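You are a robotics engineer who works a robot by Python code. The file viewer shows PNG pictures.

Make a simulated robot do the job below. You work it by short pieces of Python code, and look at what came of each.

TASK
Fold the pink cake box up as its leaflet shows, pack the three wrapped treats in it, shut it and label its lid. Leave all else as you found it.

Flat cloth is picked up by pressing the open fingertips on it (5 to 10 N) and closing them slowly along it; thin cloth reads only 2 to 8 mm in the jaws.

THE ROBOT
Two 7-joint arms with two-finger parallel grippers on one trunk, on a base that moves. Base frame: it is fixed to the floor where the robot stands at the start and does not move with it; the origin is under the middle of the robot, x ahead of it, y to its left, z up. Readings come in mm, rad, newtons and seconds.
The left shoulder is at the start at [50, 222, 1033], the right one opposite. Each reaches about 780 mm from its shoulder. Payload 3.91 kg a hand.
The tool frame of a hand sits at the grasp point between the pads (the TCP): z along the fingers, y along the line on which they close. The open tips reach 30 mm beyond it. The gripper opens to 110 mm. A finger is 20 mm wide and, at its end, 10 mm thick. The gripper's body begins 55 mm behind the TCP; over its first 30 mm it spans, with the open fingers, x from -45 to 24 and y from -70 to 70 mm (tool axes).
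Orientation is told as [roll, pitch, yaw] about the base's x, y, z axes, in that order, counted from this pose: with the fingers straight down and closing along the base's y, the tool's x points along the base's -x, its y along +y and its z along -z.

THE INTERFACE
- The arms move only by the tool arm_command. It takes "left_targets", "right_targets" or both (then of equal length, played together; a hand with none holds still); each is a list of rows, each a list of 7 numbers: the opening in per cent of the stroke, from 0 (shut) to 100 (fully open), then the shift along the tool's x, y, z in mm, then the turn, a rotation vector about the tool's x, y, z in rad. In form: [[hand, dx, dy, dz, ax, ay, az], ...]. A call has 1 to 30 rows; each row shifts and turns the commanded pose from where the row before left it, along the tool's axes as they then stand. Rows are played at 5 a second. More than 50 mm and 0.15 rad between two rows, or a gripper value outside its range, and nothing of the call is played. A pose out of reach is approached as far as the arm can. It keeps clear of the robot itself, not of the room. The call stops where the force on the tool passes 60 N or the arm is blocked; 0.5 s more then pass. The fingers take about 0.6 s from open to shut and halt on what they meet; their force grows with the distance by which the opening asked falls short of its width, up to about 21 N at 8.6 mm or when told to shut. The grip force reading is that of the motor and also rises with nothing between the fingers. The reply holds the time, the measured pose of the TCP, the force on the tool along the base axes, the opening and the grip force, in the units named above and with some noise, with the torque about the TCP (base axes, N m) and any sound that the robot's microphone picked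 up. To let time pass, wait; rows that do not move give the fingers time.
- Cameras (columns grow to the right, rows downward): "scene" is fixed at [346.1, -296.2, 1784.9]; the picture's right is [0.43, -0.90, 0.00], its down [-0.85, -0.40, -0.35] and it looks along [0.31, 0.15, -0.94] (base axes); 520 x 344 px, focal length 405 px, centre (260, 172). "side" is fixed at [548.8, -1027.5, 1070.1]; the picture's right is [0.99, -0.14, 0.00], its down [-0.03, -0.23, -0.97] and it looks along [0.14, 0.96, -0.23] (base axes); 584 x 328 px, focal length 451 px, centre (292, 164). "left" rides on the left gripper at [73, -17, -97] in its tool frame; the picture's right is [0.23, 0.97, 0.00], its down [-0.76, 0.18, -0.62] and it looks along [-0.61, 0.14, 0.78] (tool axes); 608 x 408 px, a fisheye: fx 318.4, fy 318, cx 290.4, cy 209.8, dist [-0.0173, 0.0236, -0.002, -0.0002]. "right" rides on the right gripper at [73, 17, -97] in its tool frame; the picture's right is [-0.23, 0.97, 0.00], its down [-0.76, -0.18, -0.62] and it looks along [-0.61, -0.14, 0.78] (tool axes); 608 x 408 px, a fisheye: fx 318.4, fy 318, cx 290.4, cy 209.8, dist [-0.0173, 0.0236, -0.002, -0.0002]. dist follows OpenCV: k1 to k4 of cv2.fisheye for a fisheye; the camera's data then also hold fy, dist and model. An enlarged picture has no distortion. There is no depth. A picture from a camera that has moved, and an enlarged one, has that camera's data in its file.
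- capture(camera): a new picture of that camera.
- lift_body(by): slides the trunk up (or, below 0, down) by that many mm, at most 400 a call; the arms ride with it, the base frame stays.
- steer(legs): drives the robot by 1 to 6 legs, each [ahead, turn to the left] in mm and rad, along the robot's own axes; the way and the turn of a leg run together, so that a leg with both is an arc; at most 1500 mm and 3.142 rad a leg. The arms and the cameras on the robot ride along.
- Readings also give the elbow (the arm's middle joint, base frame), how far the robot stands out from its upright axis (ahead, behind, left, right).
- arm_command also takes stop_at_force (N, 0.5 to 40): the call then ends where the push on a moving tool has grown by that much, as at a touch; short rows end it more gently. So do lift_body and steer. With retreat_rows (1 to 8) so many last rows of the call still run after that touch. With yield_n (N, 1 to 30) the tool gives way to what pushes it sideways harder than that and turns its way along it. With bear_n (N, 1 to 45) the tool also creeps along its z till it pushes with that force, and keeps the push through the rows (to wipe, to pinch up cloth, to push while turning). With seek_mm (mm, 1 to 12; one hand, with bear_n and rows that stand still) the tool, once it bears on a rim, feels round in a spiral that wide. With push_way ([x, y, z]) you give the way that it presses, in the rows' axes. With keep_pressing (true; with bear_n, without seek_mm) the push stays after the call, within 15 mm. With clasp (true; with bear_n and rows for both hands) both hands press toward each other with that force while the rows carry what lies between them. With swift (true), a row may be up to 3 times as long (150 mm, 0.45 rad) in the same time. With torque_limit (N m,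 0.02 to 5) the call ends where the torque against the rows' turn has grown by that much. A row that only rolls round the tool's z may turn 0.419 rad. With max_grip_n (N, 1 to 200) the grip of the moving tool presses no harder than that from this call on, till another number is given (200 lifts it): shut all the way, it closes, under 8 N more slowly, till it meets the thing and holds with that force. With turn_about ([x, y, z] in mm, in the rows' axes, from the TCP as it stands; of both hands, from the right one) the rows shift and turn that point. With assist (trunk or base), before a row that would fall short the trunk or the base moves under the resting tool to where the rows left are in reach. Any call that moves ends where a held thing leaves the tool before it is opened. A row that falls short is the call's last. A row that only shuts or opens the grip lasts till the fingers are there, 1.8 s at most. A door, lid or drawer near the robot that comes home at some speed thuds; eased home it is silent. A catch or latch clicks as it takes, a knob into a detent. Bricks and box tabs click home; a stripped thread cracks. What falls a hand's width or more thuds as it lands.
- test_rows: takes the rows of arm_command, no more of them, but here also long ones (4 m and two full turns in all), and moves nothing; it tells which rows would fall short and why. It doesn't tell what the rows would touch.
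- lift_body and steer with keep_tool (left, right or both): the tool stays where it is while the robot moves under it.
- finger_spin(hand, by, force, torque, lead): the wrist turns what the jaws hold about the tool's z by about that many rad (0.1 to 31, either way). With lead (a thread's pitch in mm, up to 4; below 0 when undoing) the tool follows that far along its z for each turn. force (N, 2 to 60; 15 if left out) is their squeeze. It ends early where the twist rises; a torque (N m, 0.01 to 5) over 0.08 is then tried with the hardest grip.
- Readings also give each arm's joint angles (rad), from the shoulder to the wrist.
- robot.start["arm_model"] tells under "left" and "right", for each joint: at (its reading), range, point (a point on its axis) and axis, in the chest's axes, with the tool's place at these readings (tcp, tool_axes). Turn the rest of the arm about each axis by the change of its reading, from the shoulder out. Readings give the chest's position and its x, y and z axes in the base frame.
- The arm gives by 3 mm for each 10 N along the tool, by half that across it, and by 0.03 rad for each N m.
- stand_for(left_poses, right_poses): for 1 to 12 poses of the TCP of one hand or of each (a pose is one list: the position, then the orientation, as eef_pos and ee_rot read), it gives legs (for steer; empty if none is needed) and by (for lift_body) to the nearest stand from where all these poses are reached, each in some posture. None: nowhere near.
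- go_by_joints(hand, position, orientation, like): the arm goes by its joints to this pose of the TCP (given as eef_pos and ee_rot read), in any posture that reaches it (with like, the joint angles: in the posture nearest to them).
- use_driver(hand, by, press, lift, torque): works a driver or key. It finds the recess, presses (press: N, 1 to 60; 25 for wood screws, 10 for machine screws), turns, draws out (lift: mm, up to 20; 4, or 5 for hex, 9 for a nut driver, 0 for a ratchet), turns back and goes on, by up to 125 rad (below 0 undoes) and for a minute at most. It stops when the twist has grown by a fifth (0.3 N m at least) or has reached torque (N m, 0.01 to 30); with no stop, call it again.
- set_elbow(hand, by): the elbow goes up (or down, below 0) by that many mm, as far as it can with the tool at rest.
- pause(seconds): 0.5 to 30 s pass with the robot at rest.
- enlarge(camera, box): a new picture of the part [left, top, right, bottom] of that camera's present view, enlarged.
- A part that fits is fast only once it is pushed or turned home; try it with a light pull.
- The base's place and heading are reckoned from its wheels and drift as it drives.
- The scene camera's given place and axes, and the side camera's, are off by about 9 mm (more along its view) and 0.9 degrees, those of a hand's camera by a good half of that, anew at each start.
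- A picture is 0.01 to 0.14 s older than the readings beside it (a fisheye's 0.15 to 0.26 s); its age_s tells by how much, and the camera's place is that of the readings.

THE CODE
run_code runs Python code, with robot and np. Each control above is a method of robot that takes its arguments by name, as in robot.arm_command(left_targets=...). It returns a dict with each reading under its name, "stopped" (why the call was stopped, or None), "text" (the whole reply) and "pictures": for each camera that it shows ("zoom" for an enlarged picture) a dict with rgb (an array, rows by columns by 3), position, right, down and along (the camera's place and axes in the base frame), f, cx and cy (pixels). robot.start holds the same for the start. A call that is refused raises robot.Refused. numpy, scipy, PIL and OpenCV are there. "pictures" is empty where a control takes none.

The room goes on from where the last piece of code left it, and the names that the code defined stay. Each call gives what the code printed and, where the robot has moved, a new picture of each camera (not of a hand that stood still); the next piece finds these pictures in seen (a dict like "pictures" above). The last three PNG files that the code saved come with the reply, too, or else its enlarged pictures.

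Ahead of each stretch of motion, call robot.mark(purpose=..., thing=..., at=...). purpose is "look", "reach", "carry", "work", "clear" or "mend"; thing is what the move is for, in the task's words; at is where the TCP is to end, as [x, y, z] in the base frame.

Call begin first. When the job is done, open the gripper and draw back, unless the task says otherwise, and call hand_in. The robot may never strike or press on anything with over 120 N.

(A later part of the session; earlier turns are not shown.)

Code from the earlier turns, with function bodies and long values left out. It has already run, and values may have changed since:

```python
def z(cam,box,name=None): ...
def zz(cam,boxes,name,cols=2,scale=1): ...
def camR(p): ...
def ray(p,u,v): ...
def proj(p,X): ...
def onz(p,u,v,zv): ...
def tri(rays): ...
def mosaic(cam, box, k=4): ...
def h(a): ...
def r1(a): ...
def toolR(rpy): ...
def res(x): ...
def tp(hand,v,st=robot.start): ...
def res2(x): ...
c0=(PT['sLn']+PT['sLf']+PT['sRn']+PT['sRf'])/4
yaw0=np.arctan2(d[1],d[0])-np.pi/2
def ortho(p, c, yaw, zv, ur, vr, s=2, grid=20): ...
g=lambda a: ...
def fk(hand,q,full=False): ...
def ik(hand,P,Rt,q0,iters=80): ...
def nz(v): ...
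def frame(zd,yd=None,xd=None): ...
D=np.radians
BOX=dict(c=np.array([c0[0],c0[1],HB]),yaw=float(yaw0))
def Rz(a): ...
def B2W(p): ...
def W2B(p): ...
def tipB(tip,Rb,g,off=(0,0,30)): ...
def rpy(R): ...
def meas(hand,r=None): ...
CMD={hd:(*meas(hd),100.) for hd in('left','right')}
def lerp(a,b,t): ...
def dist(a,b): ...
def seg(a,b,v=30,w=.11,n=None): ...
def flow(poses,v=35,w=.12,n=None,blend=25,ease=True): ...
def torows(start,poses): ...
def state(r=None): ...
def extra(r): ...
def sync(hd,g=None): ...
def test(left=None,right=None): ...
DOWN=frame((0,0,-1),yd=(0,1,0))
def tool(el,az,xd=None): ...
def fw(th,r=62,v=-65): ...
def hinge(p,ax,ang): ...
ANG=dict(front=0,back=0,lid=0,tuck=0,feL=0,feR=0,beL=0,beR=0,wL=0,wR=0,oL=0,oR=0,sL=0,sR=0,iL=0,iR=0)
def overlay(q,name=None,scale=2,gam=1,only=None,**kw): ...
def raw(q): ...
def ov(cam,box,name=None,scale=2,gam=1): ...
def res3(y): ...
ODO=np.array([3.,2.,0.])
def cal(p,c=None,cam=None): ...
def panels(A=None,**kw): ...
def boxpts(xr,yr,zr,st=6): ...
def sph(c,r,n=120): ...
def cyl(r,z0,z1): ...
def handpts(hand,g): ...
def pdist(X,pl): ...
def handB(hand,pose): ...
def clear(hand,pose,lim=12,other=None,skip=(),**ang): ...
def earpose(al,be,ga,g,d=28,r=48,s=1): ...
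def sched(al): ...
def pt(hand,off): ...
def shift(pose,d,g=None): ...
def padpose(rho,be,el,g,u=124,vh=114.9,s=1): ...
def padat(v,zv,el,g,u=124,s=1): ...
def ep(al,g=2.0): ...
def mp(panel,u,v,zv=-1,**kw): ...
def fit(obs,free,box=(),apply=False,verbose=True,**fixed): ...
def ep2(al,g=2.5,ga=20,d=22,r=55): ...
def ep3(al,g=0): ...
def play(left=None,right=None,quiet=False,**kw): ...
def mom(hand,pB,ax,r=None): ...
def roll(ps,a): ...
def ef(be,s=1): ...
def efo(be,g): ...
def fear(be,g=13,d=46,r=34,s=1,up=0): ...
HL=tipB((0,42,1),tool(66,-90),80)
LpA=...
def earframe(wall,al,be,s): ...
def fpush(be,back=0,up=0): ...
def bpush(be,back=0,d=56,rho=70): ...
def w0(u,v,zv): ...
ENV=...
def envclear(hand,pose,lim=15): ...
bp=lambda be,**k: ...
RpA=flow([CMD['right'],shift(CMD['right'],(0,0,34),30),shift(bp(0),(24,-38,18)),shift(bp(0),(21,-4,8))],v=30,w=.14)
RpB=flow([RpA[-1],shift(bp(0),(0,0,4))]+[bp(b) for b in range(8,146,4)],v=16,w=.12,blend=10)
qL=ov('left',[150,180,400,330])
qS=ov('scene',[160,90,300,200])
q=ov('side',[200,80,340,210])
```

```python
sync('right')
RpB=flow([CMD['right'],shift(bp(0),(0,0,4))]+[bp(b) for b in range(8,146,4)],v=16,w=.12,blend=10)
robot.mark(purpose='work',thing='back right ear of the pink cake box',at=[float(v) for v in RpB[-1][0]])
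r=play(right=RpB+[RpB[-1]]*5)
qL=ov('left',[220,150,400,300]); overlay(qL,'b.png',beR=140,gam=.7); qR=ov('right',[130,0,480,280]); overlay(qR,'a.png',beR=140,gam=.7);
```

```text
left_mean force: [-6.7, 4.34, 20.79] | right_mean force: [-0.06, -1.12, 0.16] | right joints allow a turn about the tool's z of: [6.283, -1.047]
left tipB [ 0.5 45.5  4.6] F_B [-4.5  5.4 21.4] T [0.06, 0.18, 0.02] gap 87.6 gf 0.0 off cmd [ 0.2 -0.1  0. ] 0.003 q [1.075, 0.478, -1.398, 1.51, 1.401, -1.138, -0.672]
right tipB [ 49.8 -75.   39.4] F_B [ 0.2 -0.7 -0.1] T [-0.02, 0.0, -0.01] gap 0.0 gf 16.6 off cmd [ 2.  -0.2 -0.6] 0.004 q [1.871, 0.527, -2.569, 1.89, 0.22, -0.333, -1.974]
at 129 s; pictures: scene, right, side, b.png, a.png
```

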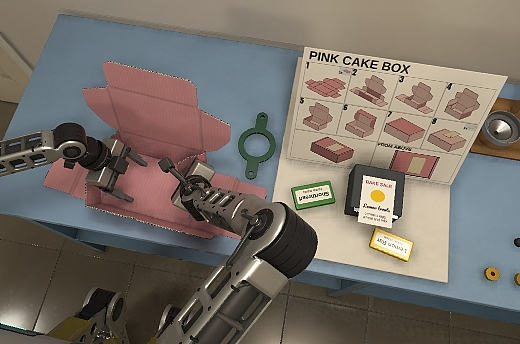

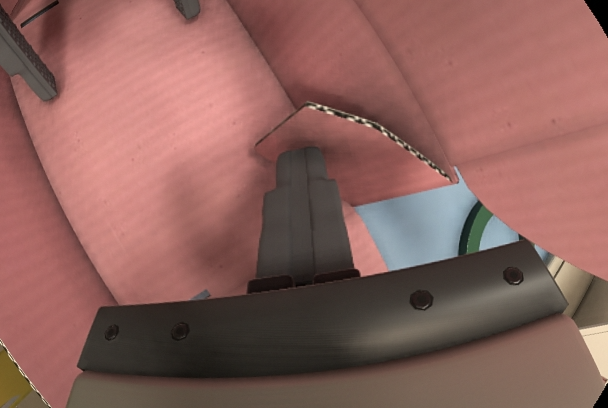

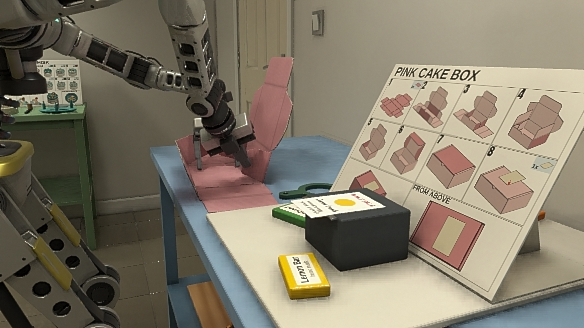

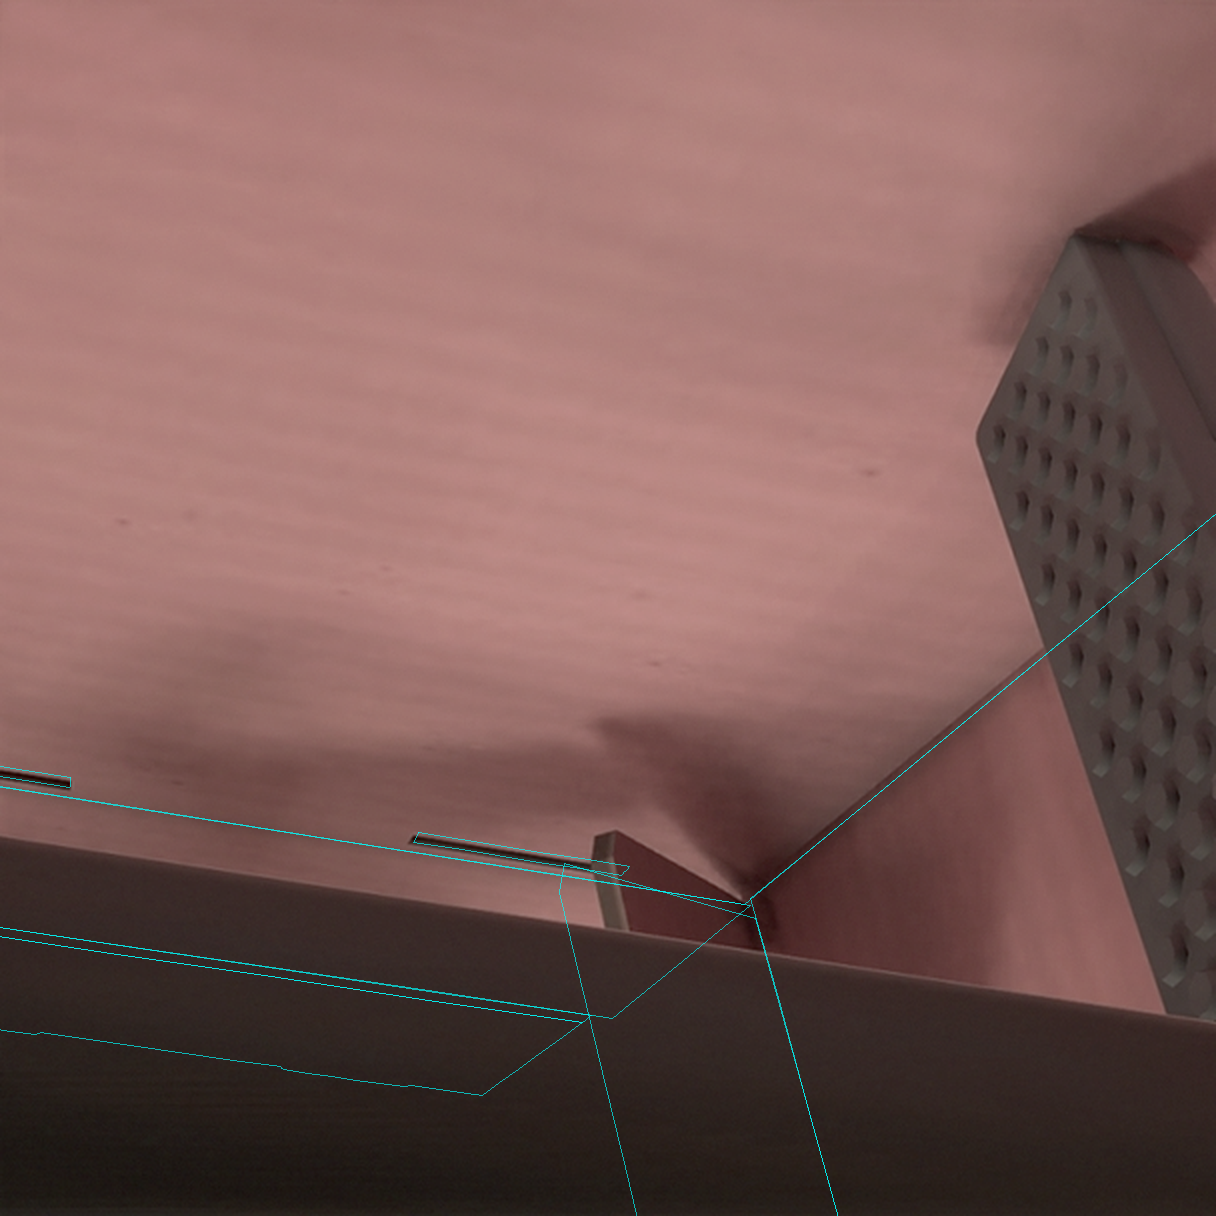

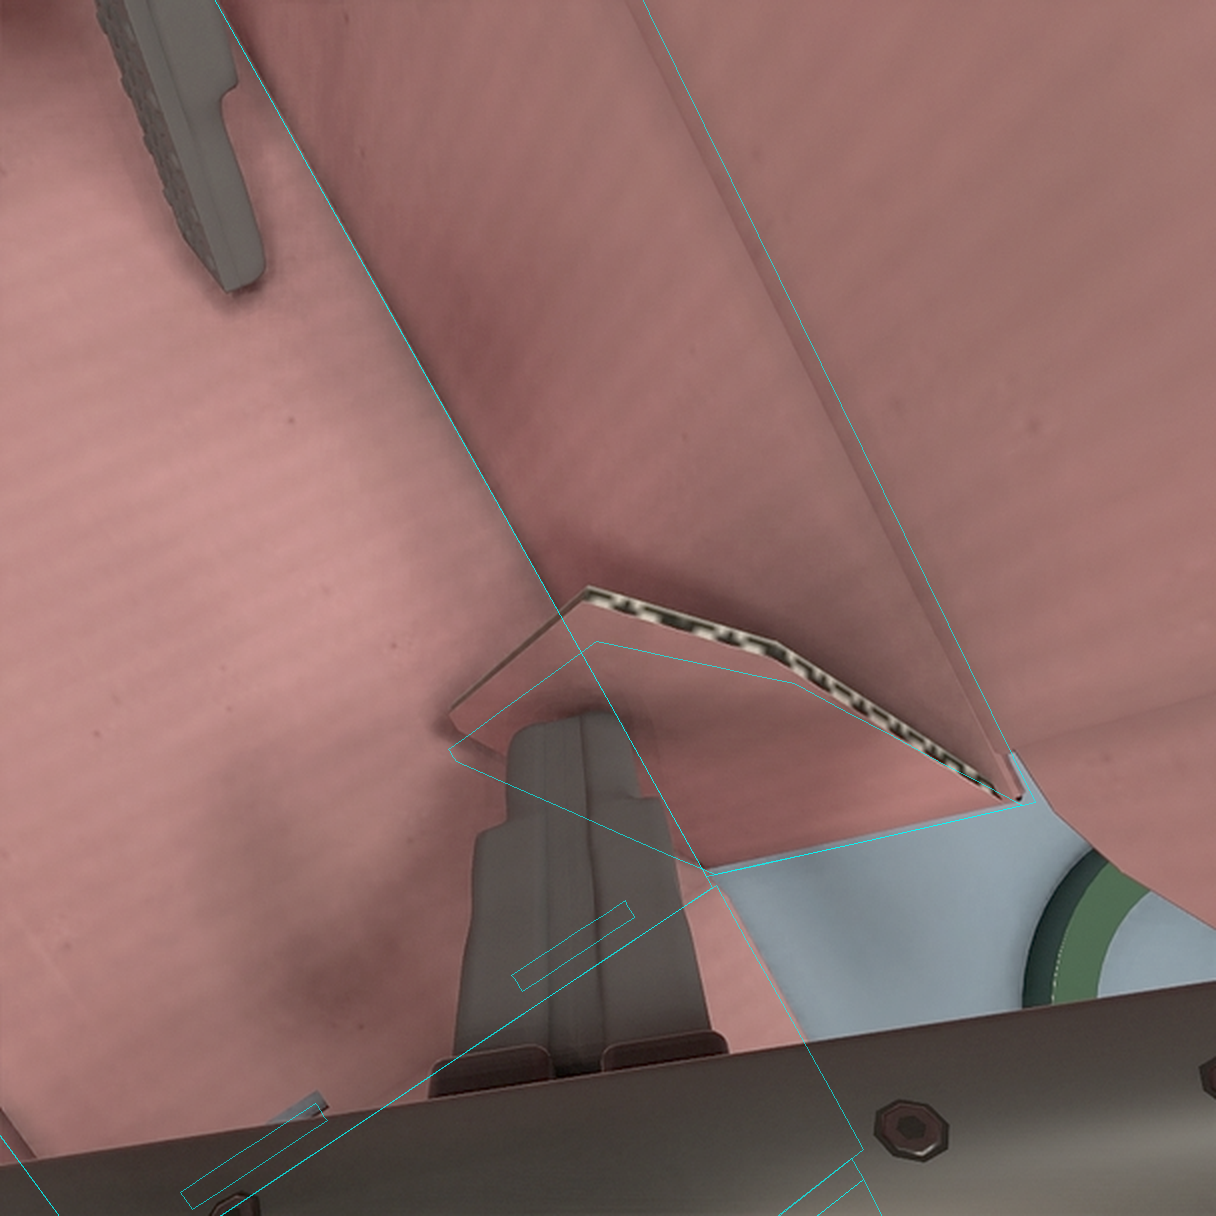

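```python
ANG.update(beR=82,back=73)
def fpush(be,back=0,up=0):
    o,er,ed,n=earframe('f',np.interp(be,[0,50,140],[72,82,76]),be,-1)
    az=D(np.interp(be,[0,142],[-20,-75])); Rb=frame(-er+.16*n,yd=(-np.sin(az),np.cos(az),0))
    lead=max((Rb@[a,b,0])@n for a in(-9,9) for b in(-9,9))
    return tipB(o+(26+up)*er+52*ed-n*(lead+1.5+back),Rb,0)
RpA=flow([CMD['right'],tipB((10,-118,62),Rz(-BOX['yaw'])@CMD['right'][1],0),tipB((-25,-165,95),tool(70,-15),0),fpush(0,back=6,up=72),fpush(0,back=12,up=30),fpush(0,back=6)],v=32,w=.14)
RpB=flow([RpA[-1]]+[fpush(b) for b in range(0,139,3)],v=16,w=.12,blend=8)
print([clear('right',ps,lim=8,skip=('beR',),other=CMD['left'])+envclear('right',ps) for ps in RpA])
print([clear('right',ps,lim=8,skip=('feR',),other=CMD['left'],front=78) for ps in RpB])
SCR=tipB((0,-293,2),tool(90,-90),0)
test(None,RpA+RpB); test(None,RpA[3::4]+RpB[3::4]+[tipB((-30,-150,100),tool(90,-80),0),shift(SCR,(0,0,60)),SCR,tipB((0,-200,120),tool(90,-90),0),tipB((0,-140,120),frame((0,.4,-.9),yd=(0,1,0)),0),tipB((0,-114,10),DOWN,0)])
```

```text
['', '', '', '', '', '', '', '', '', '', '', '', '', '', '', '', '', '', 'f+/feR 6', 'f+/feR 7', 'f+/feR 4, f-/feR 7']
['', '', '', '', '', '', '', '', '', '', '']
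right 32 right hand would fall short: row 3, 4, 5, 6, 7, 8, 9, 10, 11, 12, 13, 14, 15, 16 (row 3: joint 3, 7 at its end (1 is at the shoulder); short by 6.0 mm and 0.14 rad; another posture of the arm reaches the last pose; with assist the robot looks for a place from which the rows are in reach)
right 13 right hand would fall short: row 2, 3, 4, 5, 6, 7, 8, 9, 10, 11, 12, 13 (row 2: joint 3, 7 at its end (1 is at the shoulder); short by 15.0 mm and 0.401 rad; another posture of the arm reaches the last pose; with assist the robot looks for a place from which the rows are in reach)
at 129 s; pictures: scene, side
```

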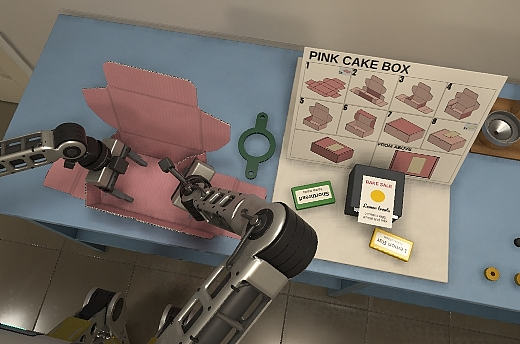

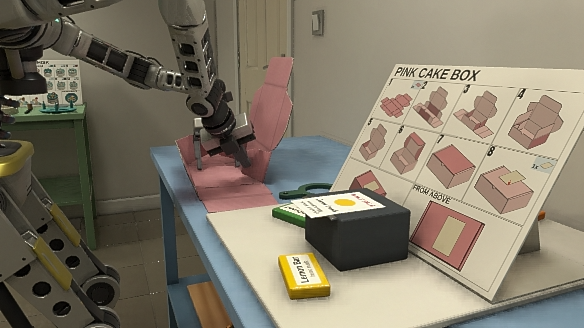

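```python
for last in(100,80,60):
    way=[CMD['right']]+[bp(b,back=(144-b)*.1) for b in range(140,last-1,-10)]
    RpA=flow(way+[tipB((-15,-175,80),tool(65,15)@Rz(D(30)),0),fpush(0,back=6,up=66),fpush(0,back=12,up=30),fpush(0,back=6)],v=30,w=.14)
    print(last,len(RpA)); test(None,RpA)
    test(None,RpA[1::2]+RpB[3::4]+[tipB((-30,-150,100),tool(90,-80),0),shift(SCR,(0,0,60)),SCR,tipB((0,-200,120),tool(90,-90),0),tipB((0,-140,120),frame((0,.4,-.9),yd=(0,1,0)),0),tipB((0,-114,10),DOWN,0)])
```

```text
100 19
right 19 right hand would fall short: row 5, 6, 7, 8, 9, 10, 11, 12, 13 (row 5: joint 3, 7 at its end (1 is at the shoulder); short by 7.0 mm and 0.14 rad; another posture of the arm reaches the last pose; with assist the robot looks for a place from which the rows are in reach)
right 17 right hand would fall short: row 2, 3, 4, 5, 6, 7, 8, 9, 10, 11, 12, 13, 14, 15, 16, 17 (row 2: joint 3, 7 at its end (1 is at the shoulder); short by 3.0 mm and 0.035 rad; another posture of the arm reaches the last pose; with assist the robot looks for a place from which the rows are in reach)
80 20
right 20 right hand would fall short: row 17 (row 17: joint 4 at its end (1 is at the shoulder); short by 14.0 mm and 0.017 rad; another posture of the arm reaches the last pose; with assist the robot looks for a place from which the rows are in reach)
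right 18 right hand would fall short: row 9 (row 9: joint 4 at its end (1 is at the shoulder); short by 20.0 mm and 0.017 rad; another posture of the arm reaches the last pose; with assist the robot looks for a place from which the rows are in reach)
60 21
right 21 right hand would fall short: row 18 (row 18: joint 4 at its end (1 is at the shoulder); short by 14.0 mm and 0.017 rad; another posture of the arm reaches the last pose; with assist the robot looks for a place from which the rows are in reach)
right 18 right hand would fall short: row 9 (row 9: joint 4 at its end (1 is at the shoulder); short by 15.0 mm and 0.017 rad; another posture of the arm reaches the last pose; with assist the robot looks for a place from which the rows are in reach)
at 129 s; pictures: scene, side
```

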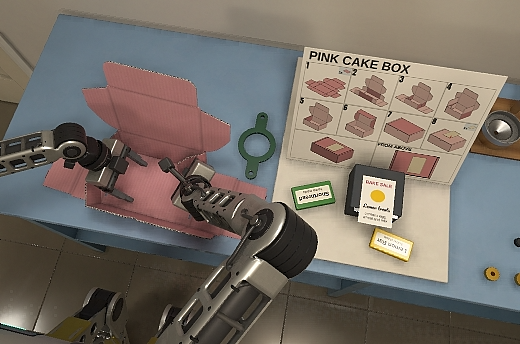

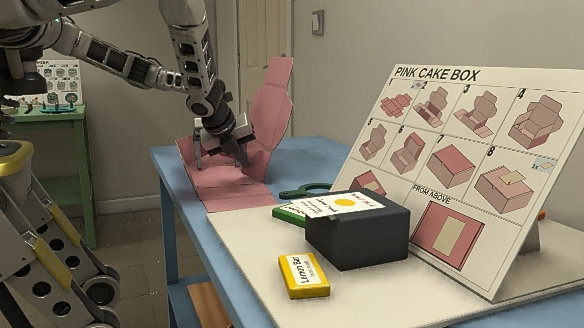

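```python
def fpush(be,back=0,up=0):
    o,er,ed,n=earframe('f',np.interp(be,[0,50,140],[76,82,76]),be,-1); _,er2,_,n2=earframe('f',81,be,-1)
    az=D(np.interp(be,[0,142],[-20,-75])); Rb=frame(-er2+np.interp(be,[0,40],[.1,.16])*n2,yd=(-np.sin(az),np.cos(az),0))
    lead=max((Rb@[a,b,0])@n for a in(-9,9) for b in(-9,9))
    return tipB(o+(26+up)*er+52*ed-n*(lead+1.5+back),Rb,0)
way=[CMD['right']]+[bp(b,back=(144-b)*.1) for b in range(140,79,-10)]
RpA=flow(way+[tipB((-25,-205,45),tool(65,25)@Rz(D(35)),0),tipB((-80,-222,35),tool(80,-5),0),shift(fpush(0),(-24,-48,4)),shift(fpush(0),(-18,0,0))],v=30,w=.14,blend=16)
RpB=flow([RpA[-1]]+[fpush(b) for b in range(0,139,3)],v=16,w=.12,blend=8)
print([clear('right',ps,lim=8,skip=('beR',),other=CMD['left'])+envclear('right',ps) for ps in RpA])
test(None,RpA); 
rr=robot.test_rows(right_targets=torows(CMD['right'],RpA[1::2]+RpB[3::4]+[tipB((-30,-150,100),tool(90,-80),0),shift(SCR,(0,0,60)),SCR,tipB((0,-200,120),tool(90,-90),0),tipB((0,-140,120),frame((0,.4,-.9),yd=(0,1,0)),0),tipB((0,-114,10),DOWN,0)])); print(rr['text'])
```

```text
['', '', '', '', '', '', '', '', '', '', '', '', '', '', '', '', '', '', '', 'f+/feR 8']
right 20 every row is in reach
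every row is in reach
at 129 s; pictures: scene, side
```

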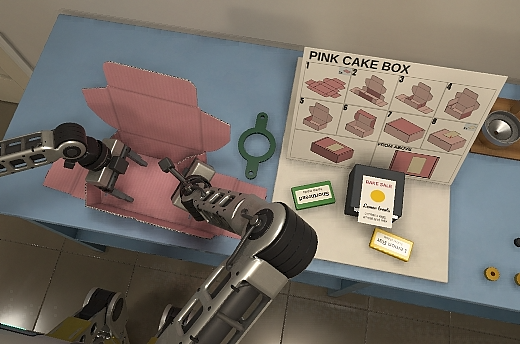

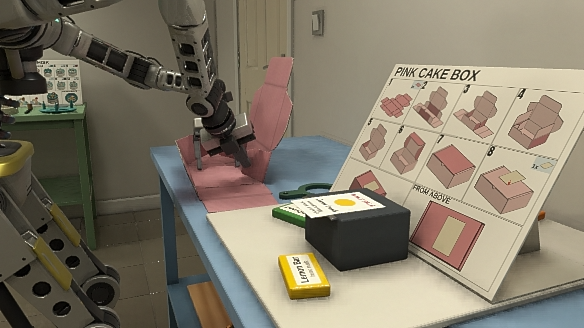

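```python
robot.mark(purpose='reach',thing='front right ear of the pink cake box',at=[float(v) for v in RpA[-1][0]])
r=play(right=RpA)
if not r['stopped'] and 'out of reach' not in r['text']:
    robot.mark(purpose='work',thing='front right ear of the pink cake box',at=[float(v) for v in RpB[-1][0]])
    r=play(right=RpB+[RpB[-1]]*5)
qL=ov('left',[120,150,400,300]); overlay(qL,'b.png',feR=140,gam=.7); qR=ov('right',[100,0,500,300]); overlay(qR,'a.png',feR=140,gam=.7);
```

```text
right joints allow a turn about the tool's z of: [5.061, -2.094]
left tipB [ 0.6 45.4  4.6] F_B [-5.2  4.6 20.9] T [0.04, 0.14, 0.0] gap 87.6 gf 0.1 off cmd [ 0.3 -0.1  0. ] 0.002 q [1.072, 0.48, -1.395, 1.51, 1.401, -1.136, -0.674]
right tipB [-111.6 -166.3   20. ] F_B [-0.  -0.7  0. ] T [0.02, -0.04, -0.04] gap 0.0 gf 16.3 off cmd [ 1.7  0.5 -1.1] 0.006 q [1.506, 0.935, -2.087, 2.339, -2.292, 1.203, -1.164]
left_mean force: [-4.83, 2.8, 20.75] | right_mean force: [0.44, -0.86, 0.16] | right joints allow a turn about the tool's z of: [3.665, -2.443]
left tipB [ 0.5 45.4  4.8] F_B [-4.   3.9 20.4] T [0.03, 0.12, 0.07] gap 87.6 gf 0.2 off cmd [ 0.2 -0.1  0.2] 0.003 q [1.068, 0.478, -1.396, 1.504, 1.4, -1.131, -0.677]
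right tipB [-39.7 -85.   33.7] F_B [ 0.3 -0.4  0.8] T [-0.04, -0.02, 0.0] gap 0.0 gf 16.2 off cmd [-0.5  0.4 -1.3] 0.003 q [1.459, 0.66, -1.829, 1.871, -1.768, 1.176, -0.564]
at 138 s; pictures: scene, right, side, b.png, a.png
```

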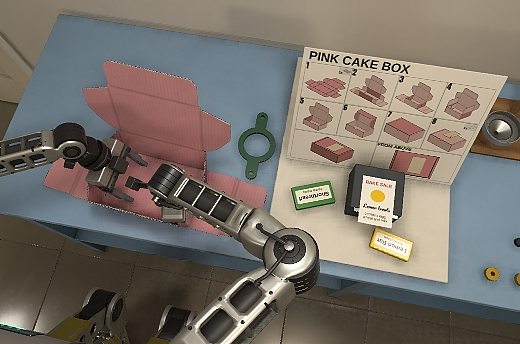

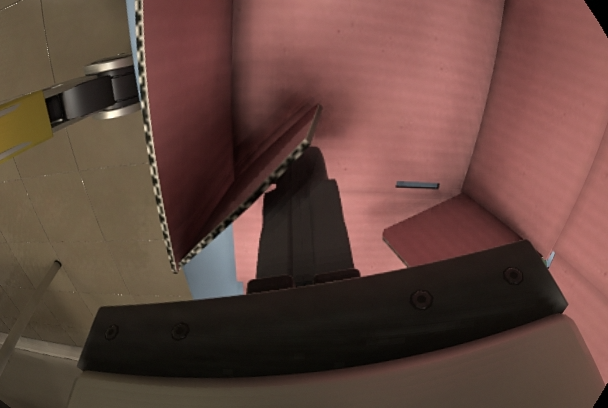

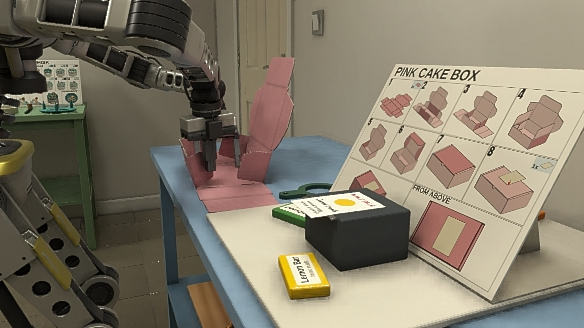

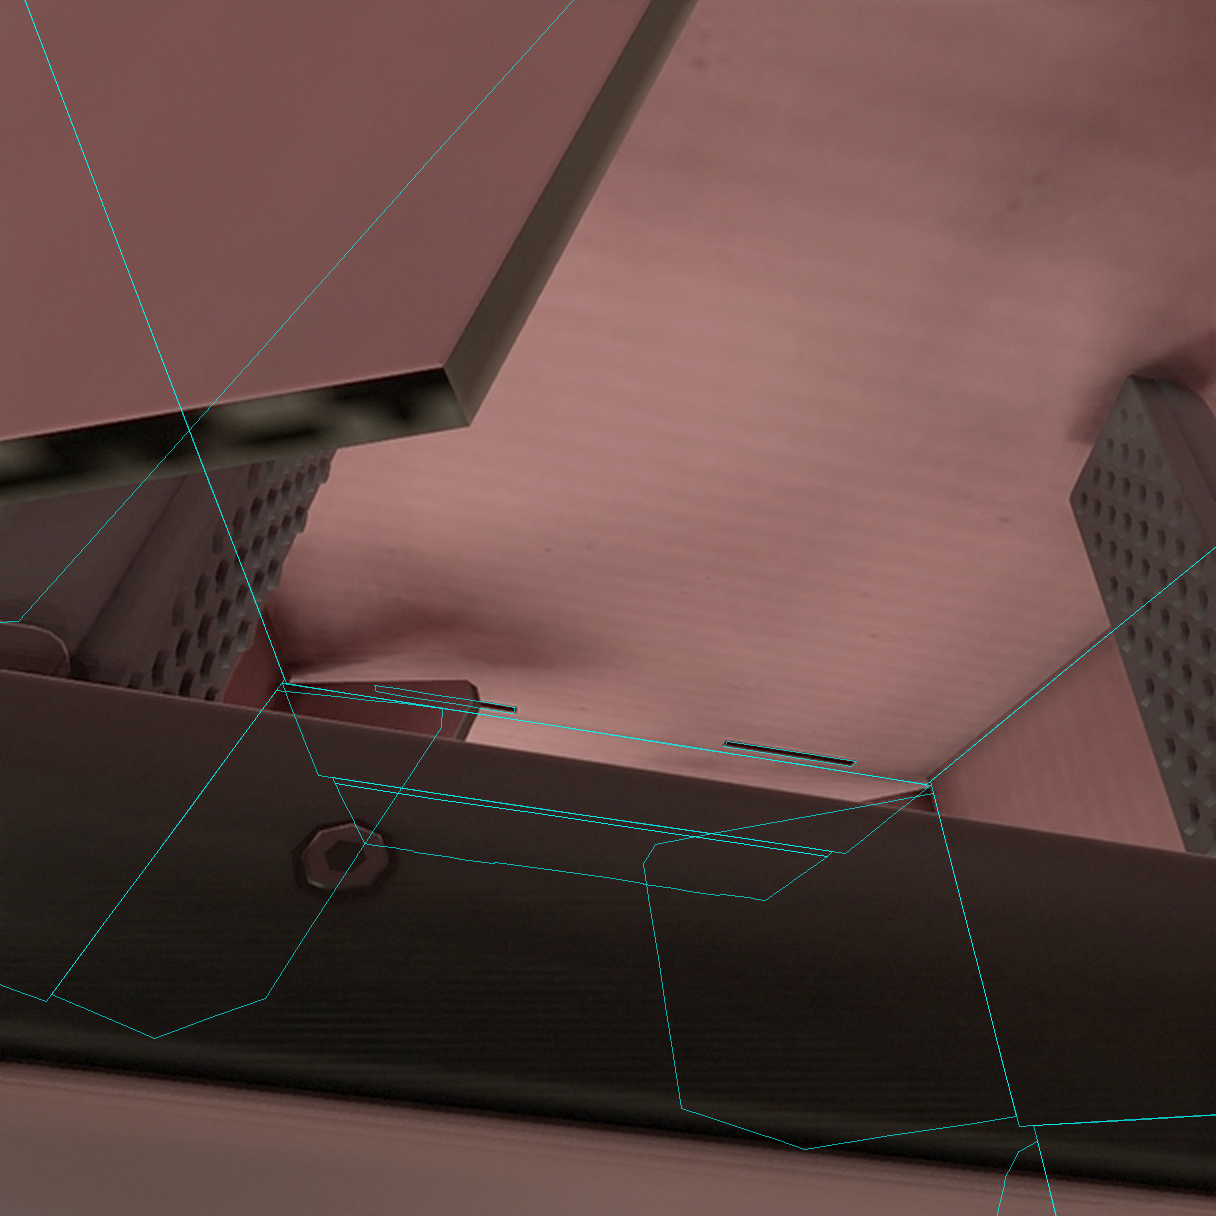

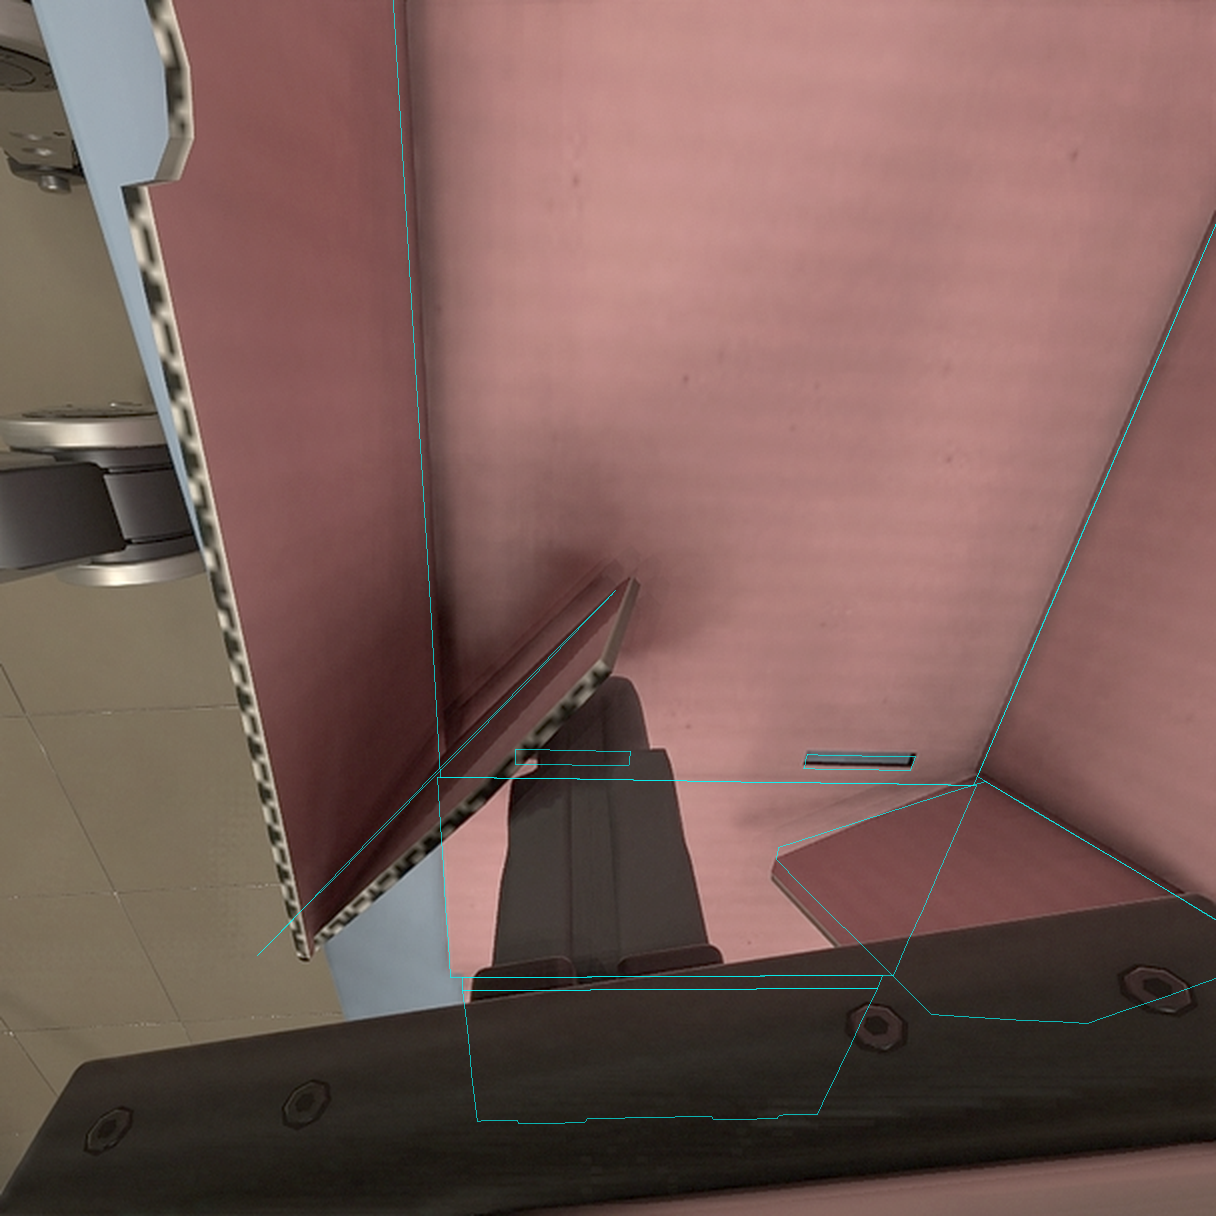

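```python
ANG.update(front=77,feR=76,beR=79)
a_,b_=W2B(np.array([509.9,-241,790])+[ODO[0],ODO[1],0]),W2B(np.array([1050.9,-108.3,790])+[ODO[0],ODO[1],0]); print(a_,b_,[np.interp(u,[a_[0],b_[0]],[a_[1],b_[1]]) for u in(-60,0,60)],ODO,BOX)
qS=ov('scene',[225,165,295,255]); ortho(qS,BOX['c'],BOX['yaw'],781.8,(-100,100),(-340,-220),s=5,grid=10).save('a.png')
```

```text
[ -79.409 -308.251    8.2  ] [ 476.22  -268.678    8.2  ] [np.float64(-306.86860859020607), np.float64(-302.59531436369053), np.float64(-298.32202013717506)] [ 2.188 -0.371  0.   ] {'c': array([538.381,  75.856, 781.8  ]), 'yaw': np.float64(0.16943602608693087)}
at 138 s; pictures: a.png
```

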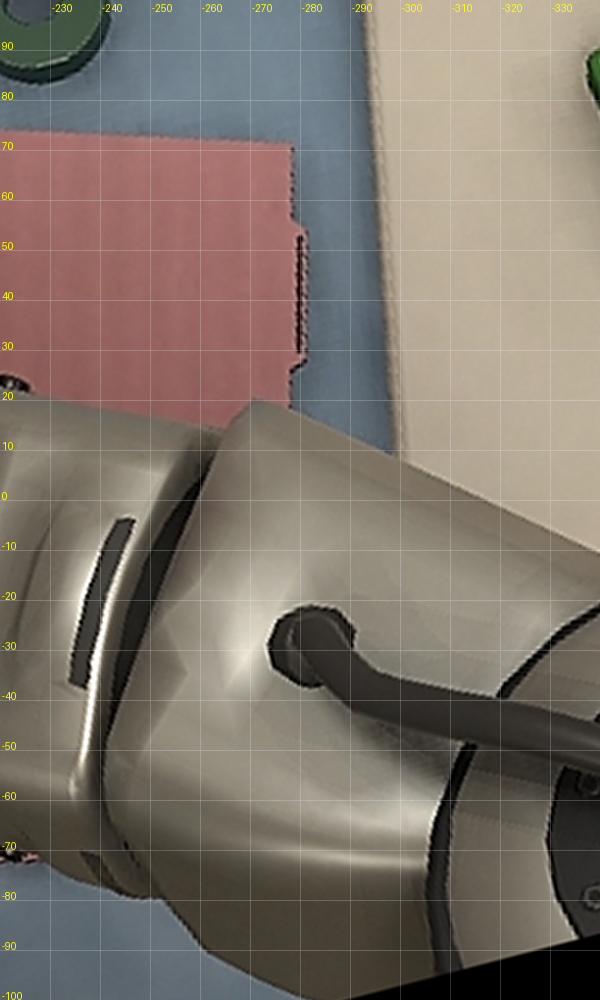

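```python
def xface(w,zv,lam,s=-1,az=-90,u=0,g=0):
    "shut fingers, their leading tip edge at (w,z); lam = outward lean"
    l=D(lam); a=D(az); Rb=frame((0,-s*np.sin(l),-np.cos(l)),yd=(-np.sin(a),np.cos(a),0))
    c=max(([a_,b_,30] for a_ in(-10,10) for b_ in(-10,10)),key=lambda p:-s*(Rb@p)[1])
    tip=np.array([u,s*w,zv])-Rb@[c[0],c[1],0]; tip[0]=u
    return tipB(tip,Rb,g)
way=[CMD['right']]+[fpush(b,back=(138-b)*.1) for b in range(130,79,-10)]
hov=shift(xface(284,0,-1.5),(0,14,24))
RpA=flow(way+[shift(hov,(-8,70,14)),hov],v=32,w=.14,blend=20)
print([clear('right',ps,lim=8,skip=('feR',),other=CMD['left'])+envclear('right',ps,8) for ps in RpA])
robot.mark(purpose='reach',thing='right side wall of the pink cake box',at=[float(v) for v in hov[0]])
r=play(right=RpA,quiet=True)
sync('left')
robot.mark(purpose='work',thing='slide the pink cake box clear of the board',at=[float(v) for v in shift(CMD['left'],(0,15,0))[0]])
p=seg(CMD['left'],shift(CMD['left'],(0,15,0)),n=4)
r=play(left=p+[p[-1]]*2,bear_n=20,keep_pressing=True,push_way=[float(v) for v in CMD['left'][1].T@[0,0,-1]])
BOX['c']+=Rz(BOX['yaw'])@[0,12,0]
qR=ov('right',[100,0,500,300]); overlay(qR,'a.png',gam=.8); qS=ov('scene',[30,60,280,250]); overlay(qS,'c.png',scale=2.5);
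```

```text
['', '', '', '', '', '', '', '', '', '', '', '']
right joints allow a turn about the tool's z of: [3.84, -2.094]
left_mean force: [0.36, -7.46, 19.01] | right_mean force: [-0.46, -0.16, 0.01] | left joints allow a turn about the tool's z of: [2.269, -4.189]
left tipB [ 0.6 54.1  4.4] F_B [-0.6 -7.2 18.6] T [-0.32, 0.17, 0.06] gap 87.6 gf 0.1 off cmd [0. 0. 0.] 0.0 q [1.058, 0.51, -1.381, 1.515, 1.421, -1.121, -0.712]
right tipB [  -2.  -280.7   22.4] F_B [ 0.2 -0.  -0.7] T [0.0, 0.0, 0.01] gap 0.0 gf 16.6 off cmd [-2.  -0.9 -1.9] 0.008 q [1.478, 1.009, -1.861, 1.695, -1.684, 1.229, -0.812]
at 142 s; pictures: scene, right, left, side, a.png, c.png
```

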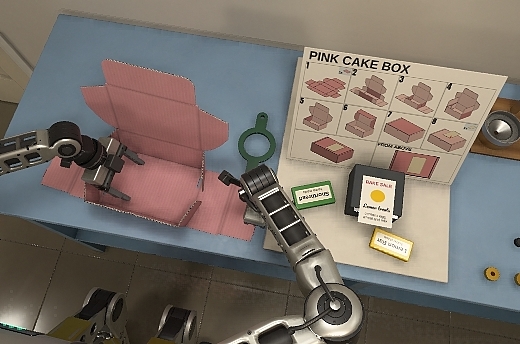

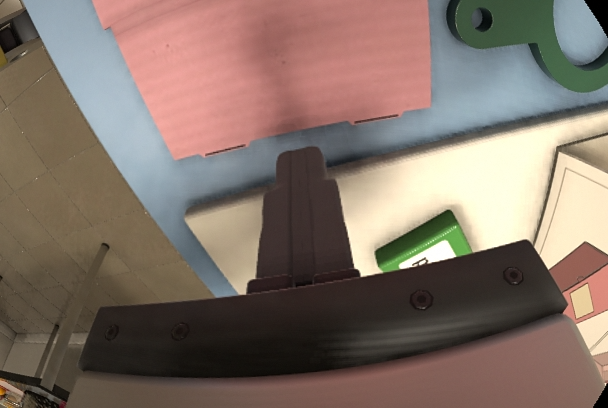

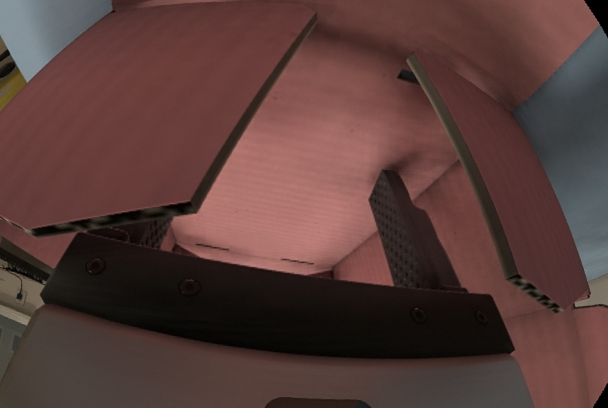

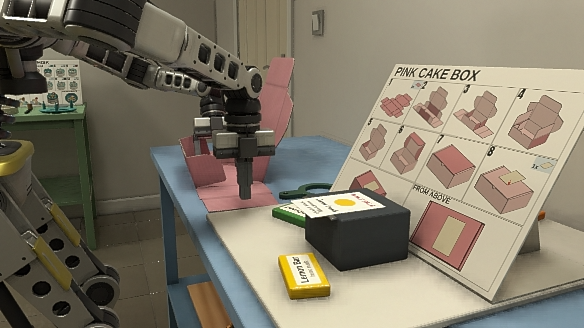

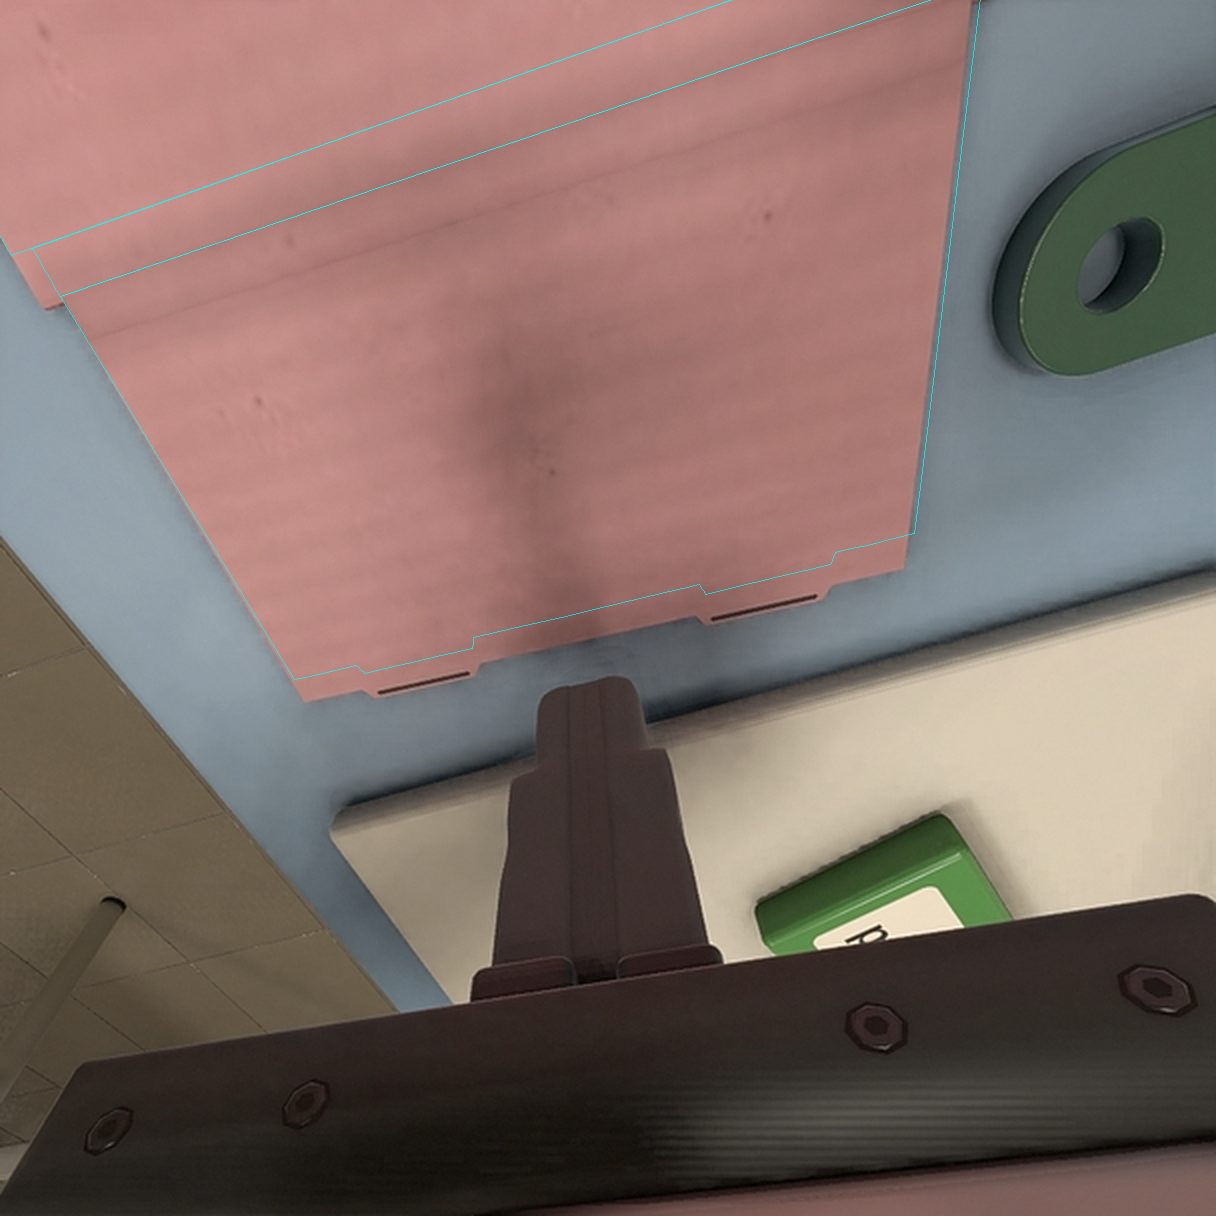

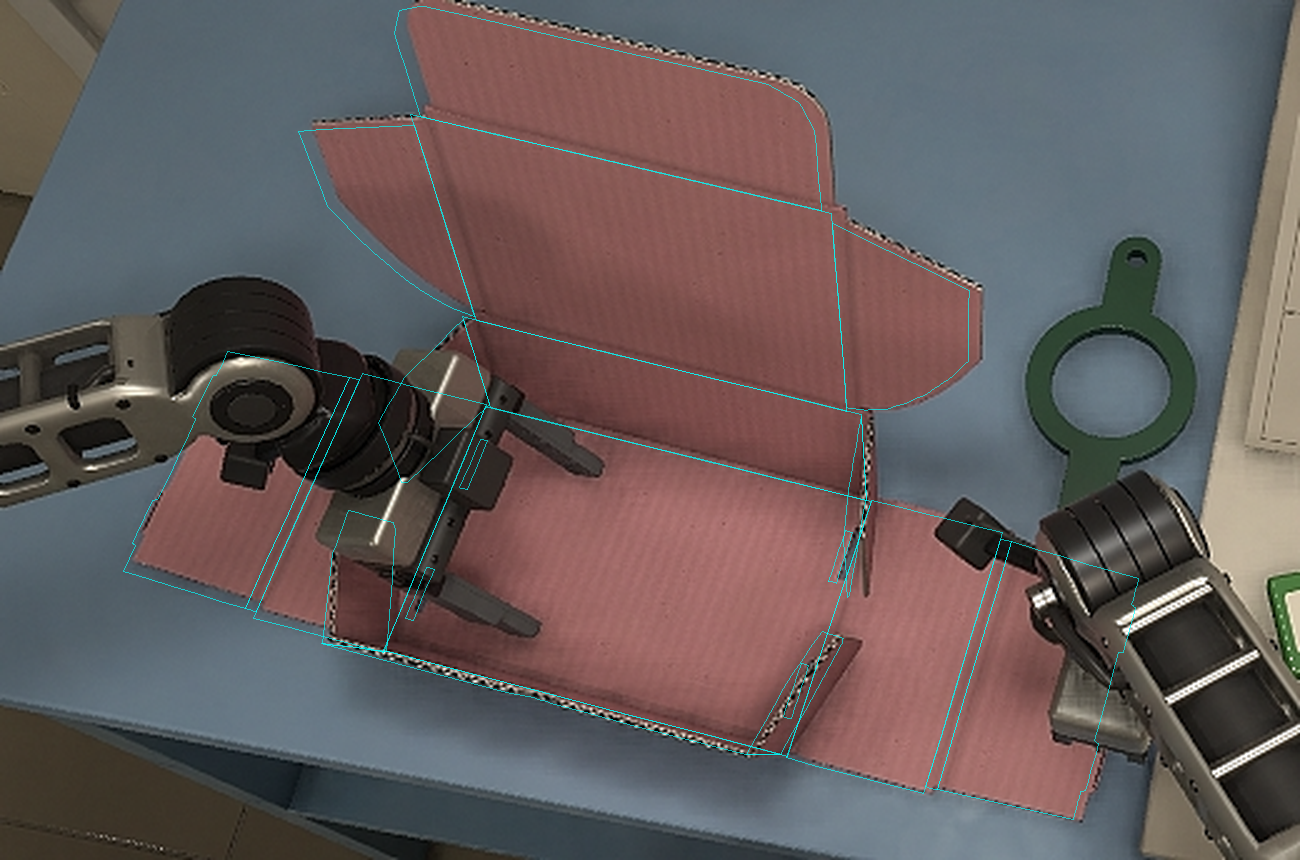

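```python
fit([(qR,(305,702),2,'iR',(-71,-279.5,0)),(qR,(905,568),2,'iR',(71,-279.5,0)),(qR,(46,309),2,'oR',(-78,-197,0)),(qR,(481,663),2,'iR',(-26,-279.5,0)),(qR,(697,617),2,'iR',(26,-279.5,0))],{},box=('u','v','yaw'),apply=True)
for a in((520,752),(700,708),(900,655)): print(W2B(onz(qR,a[0]/2,a[1]/2,780)))
for a in((540,650),(640,630)): print('edge',W2B(onz(qR,a[0]/2,a[1]/2,782.5)))
fit([(qS,(425,108),2.5,'lid',(305,107.5)),(qS,(846,207),2.5,'lid',(305,-107.5)),(qS,(867,595),2.5,'beR',(82,-186)),(qS,(860,641),2.5,'feR',(-82,-186)),(qS,(838,636),2.5,'feR',(-137,-187.5)),(qS,(750,753),2.5,'front',(-154.5,-115.5))],dict(back=73,beR=80,feR=76,front=77),apply=True)
print(pt('right',(10,0,30)),pt('right',(-10,0,30)))
```

```text
{'u': -0.1, 'v': -7.0, 'yaw': -0.1} res mm [-0.1  1.3  1.4  0.4 -2.5 -0.4 -0.2  1.   1.  -0. ]
[ -23.781 -305.104   -1.8  ]
[  23.318 -303.097   -1.8  ]
[  70.845 -299.952   -1.8  ]
edge [ -10.881 -277.226    0.7  ]
edge [  12.229 -277.871    0.7  ]
{'back': 71.4, 'beR': 76.1, 'feR': 74.6, 'front': 78.4} res mm [ 3.2  0.5  2.1  0.6 -0.   2.  -1.1  2.8  0.6 -0.7  4.7  1. ]
[  -1.382 -275.749   22.206] [  -1.439 -295.745   22.606]
at 142 s; pictures: none, as the robot has not moved
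```

```python
sync('right')
robot.mark(purpose='work',thing='right side wall of the pink cake box',at=[float(v) for v in xface(235,82,15)[0]])
p=flow([CMD['right'],xface(280.7,12,-1.5),xface(280.7,2.5,-1.5)],v=10,blend=4)
r=play(right=p,quiet=True); print(pt('right',(10,0,30)))
r=play(right=[CMD['right']]*4,bear_n=2); e0=pt('right',(10,0,30)); print(e0)
def side_lift(s,w0_,z0_,az):
    p=[xface(w0_-(w0_-277.3)*k,z0_,-1.5,s=s,az=az) for k in(.6,1,1,1)]
    for hh,ex,lam in((1.5,0,-1.5),(4,0,-1.5),(8,0,-1.5),(13,0,-1.5),(19,.3,-1.5),(26,.8,-1.5),(34,1.6,-1),(43,2.8,1),(52,4.3,4),(61,6,7),(69,8,10),(76,10,13)):
        p.append(xface(277.3-(160-np.sqrt(160**2-hh**2))-ex,z0_+hh,lam,s=s,az=az))
    return p
if e0[2]<1.5:
    r=play(right=side_lift(-1,-e0[1],e0[2],-90),bear_n=4.5,push_way=[1,0,0]); print(pt('right',(10,0,30)))
qR=ov('right',[100,0,500,300],'a.png',gam=.8); qS=ov('scene',[140,140,300,260]); overlay(qS,'c.png',scale=2.5,oR=22,sR=7,iR=7);
```

```text
right joints allow a turn about the tool's z of: [3.84, -2.094]
[   1.629 -281.16     3.332]
left_mean force: [-0.09, -6.81, 19.13] | right_mean force: [-0.01, -0.23, -0.04] | right joints allow a turn about the tool's z of: [3.84, -2.094]
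left tipB [ 0.7 49.2  4.3] F_B [-0.3 -7.6 18.7] T [-0.31, 0.17, 0.07] gap 87.6 gf 0.1 off cmd [ 0.   0.  -0.1] 0.005 q [1.059, 0.51, -1.382, 1.515, 1.421, -1.122, -0.71]
right tipB [   1.6 -291.2    0.8] F_B [-0.3 -0.2  0.2] T [-0.03, -0.02, 0.0] gap 0.0 gf 16.7 off cmd [0. 0. 0.] 0.0 q [1.433, 0.991, -1.873, 1.653, -1.712, 1.182, -0.822]
[   1.647 -281.16     0.532]
right joints allow a turn about the tool's z of: [3.84, -2.094]
left tipB [ 1.6 51.7  4.7] F_B [-0.8 -4.9 19.2] T [-0.24, 0.17, 0.03] gap 87.6 gf 0.0 off cmd [0.9 2.4 0.4] 0.009 q [1.061, 0.511, -1.382, 1.515, 1.419, -1.126, -0.71]
right tipB [   0.3 -235.6   75.8] F_B [-0.6 -0.4  0.4] T [0.02, 0.03, 0.0] gap 0.0 gf 16.4 off cmd [0. 0. 0.] 0.0 q [1.492, 1.056, -1.726, 1.738, -1.466, 1.215, -0.89]
[   0.256 -225.819   77.987]
at 148 s; pictures: scene, right, side, a.png, c.png
```

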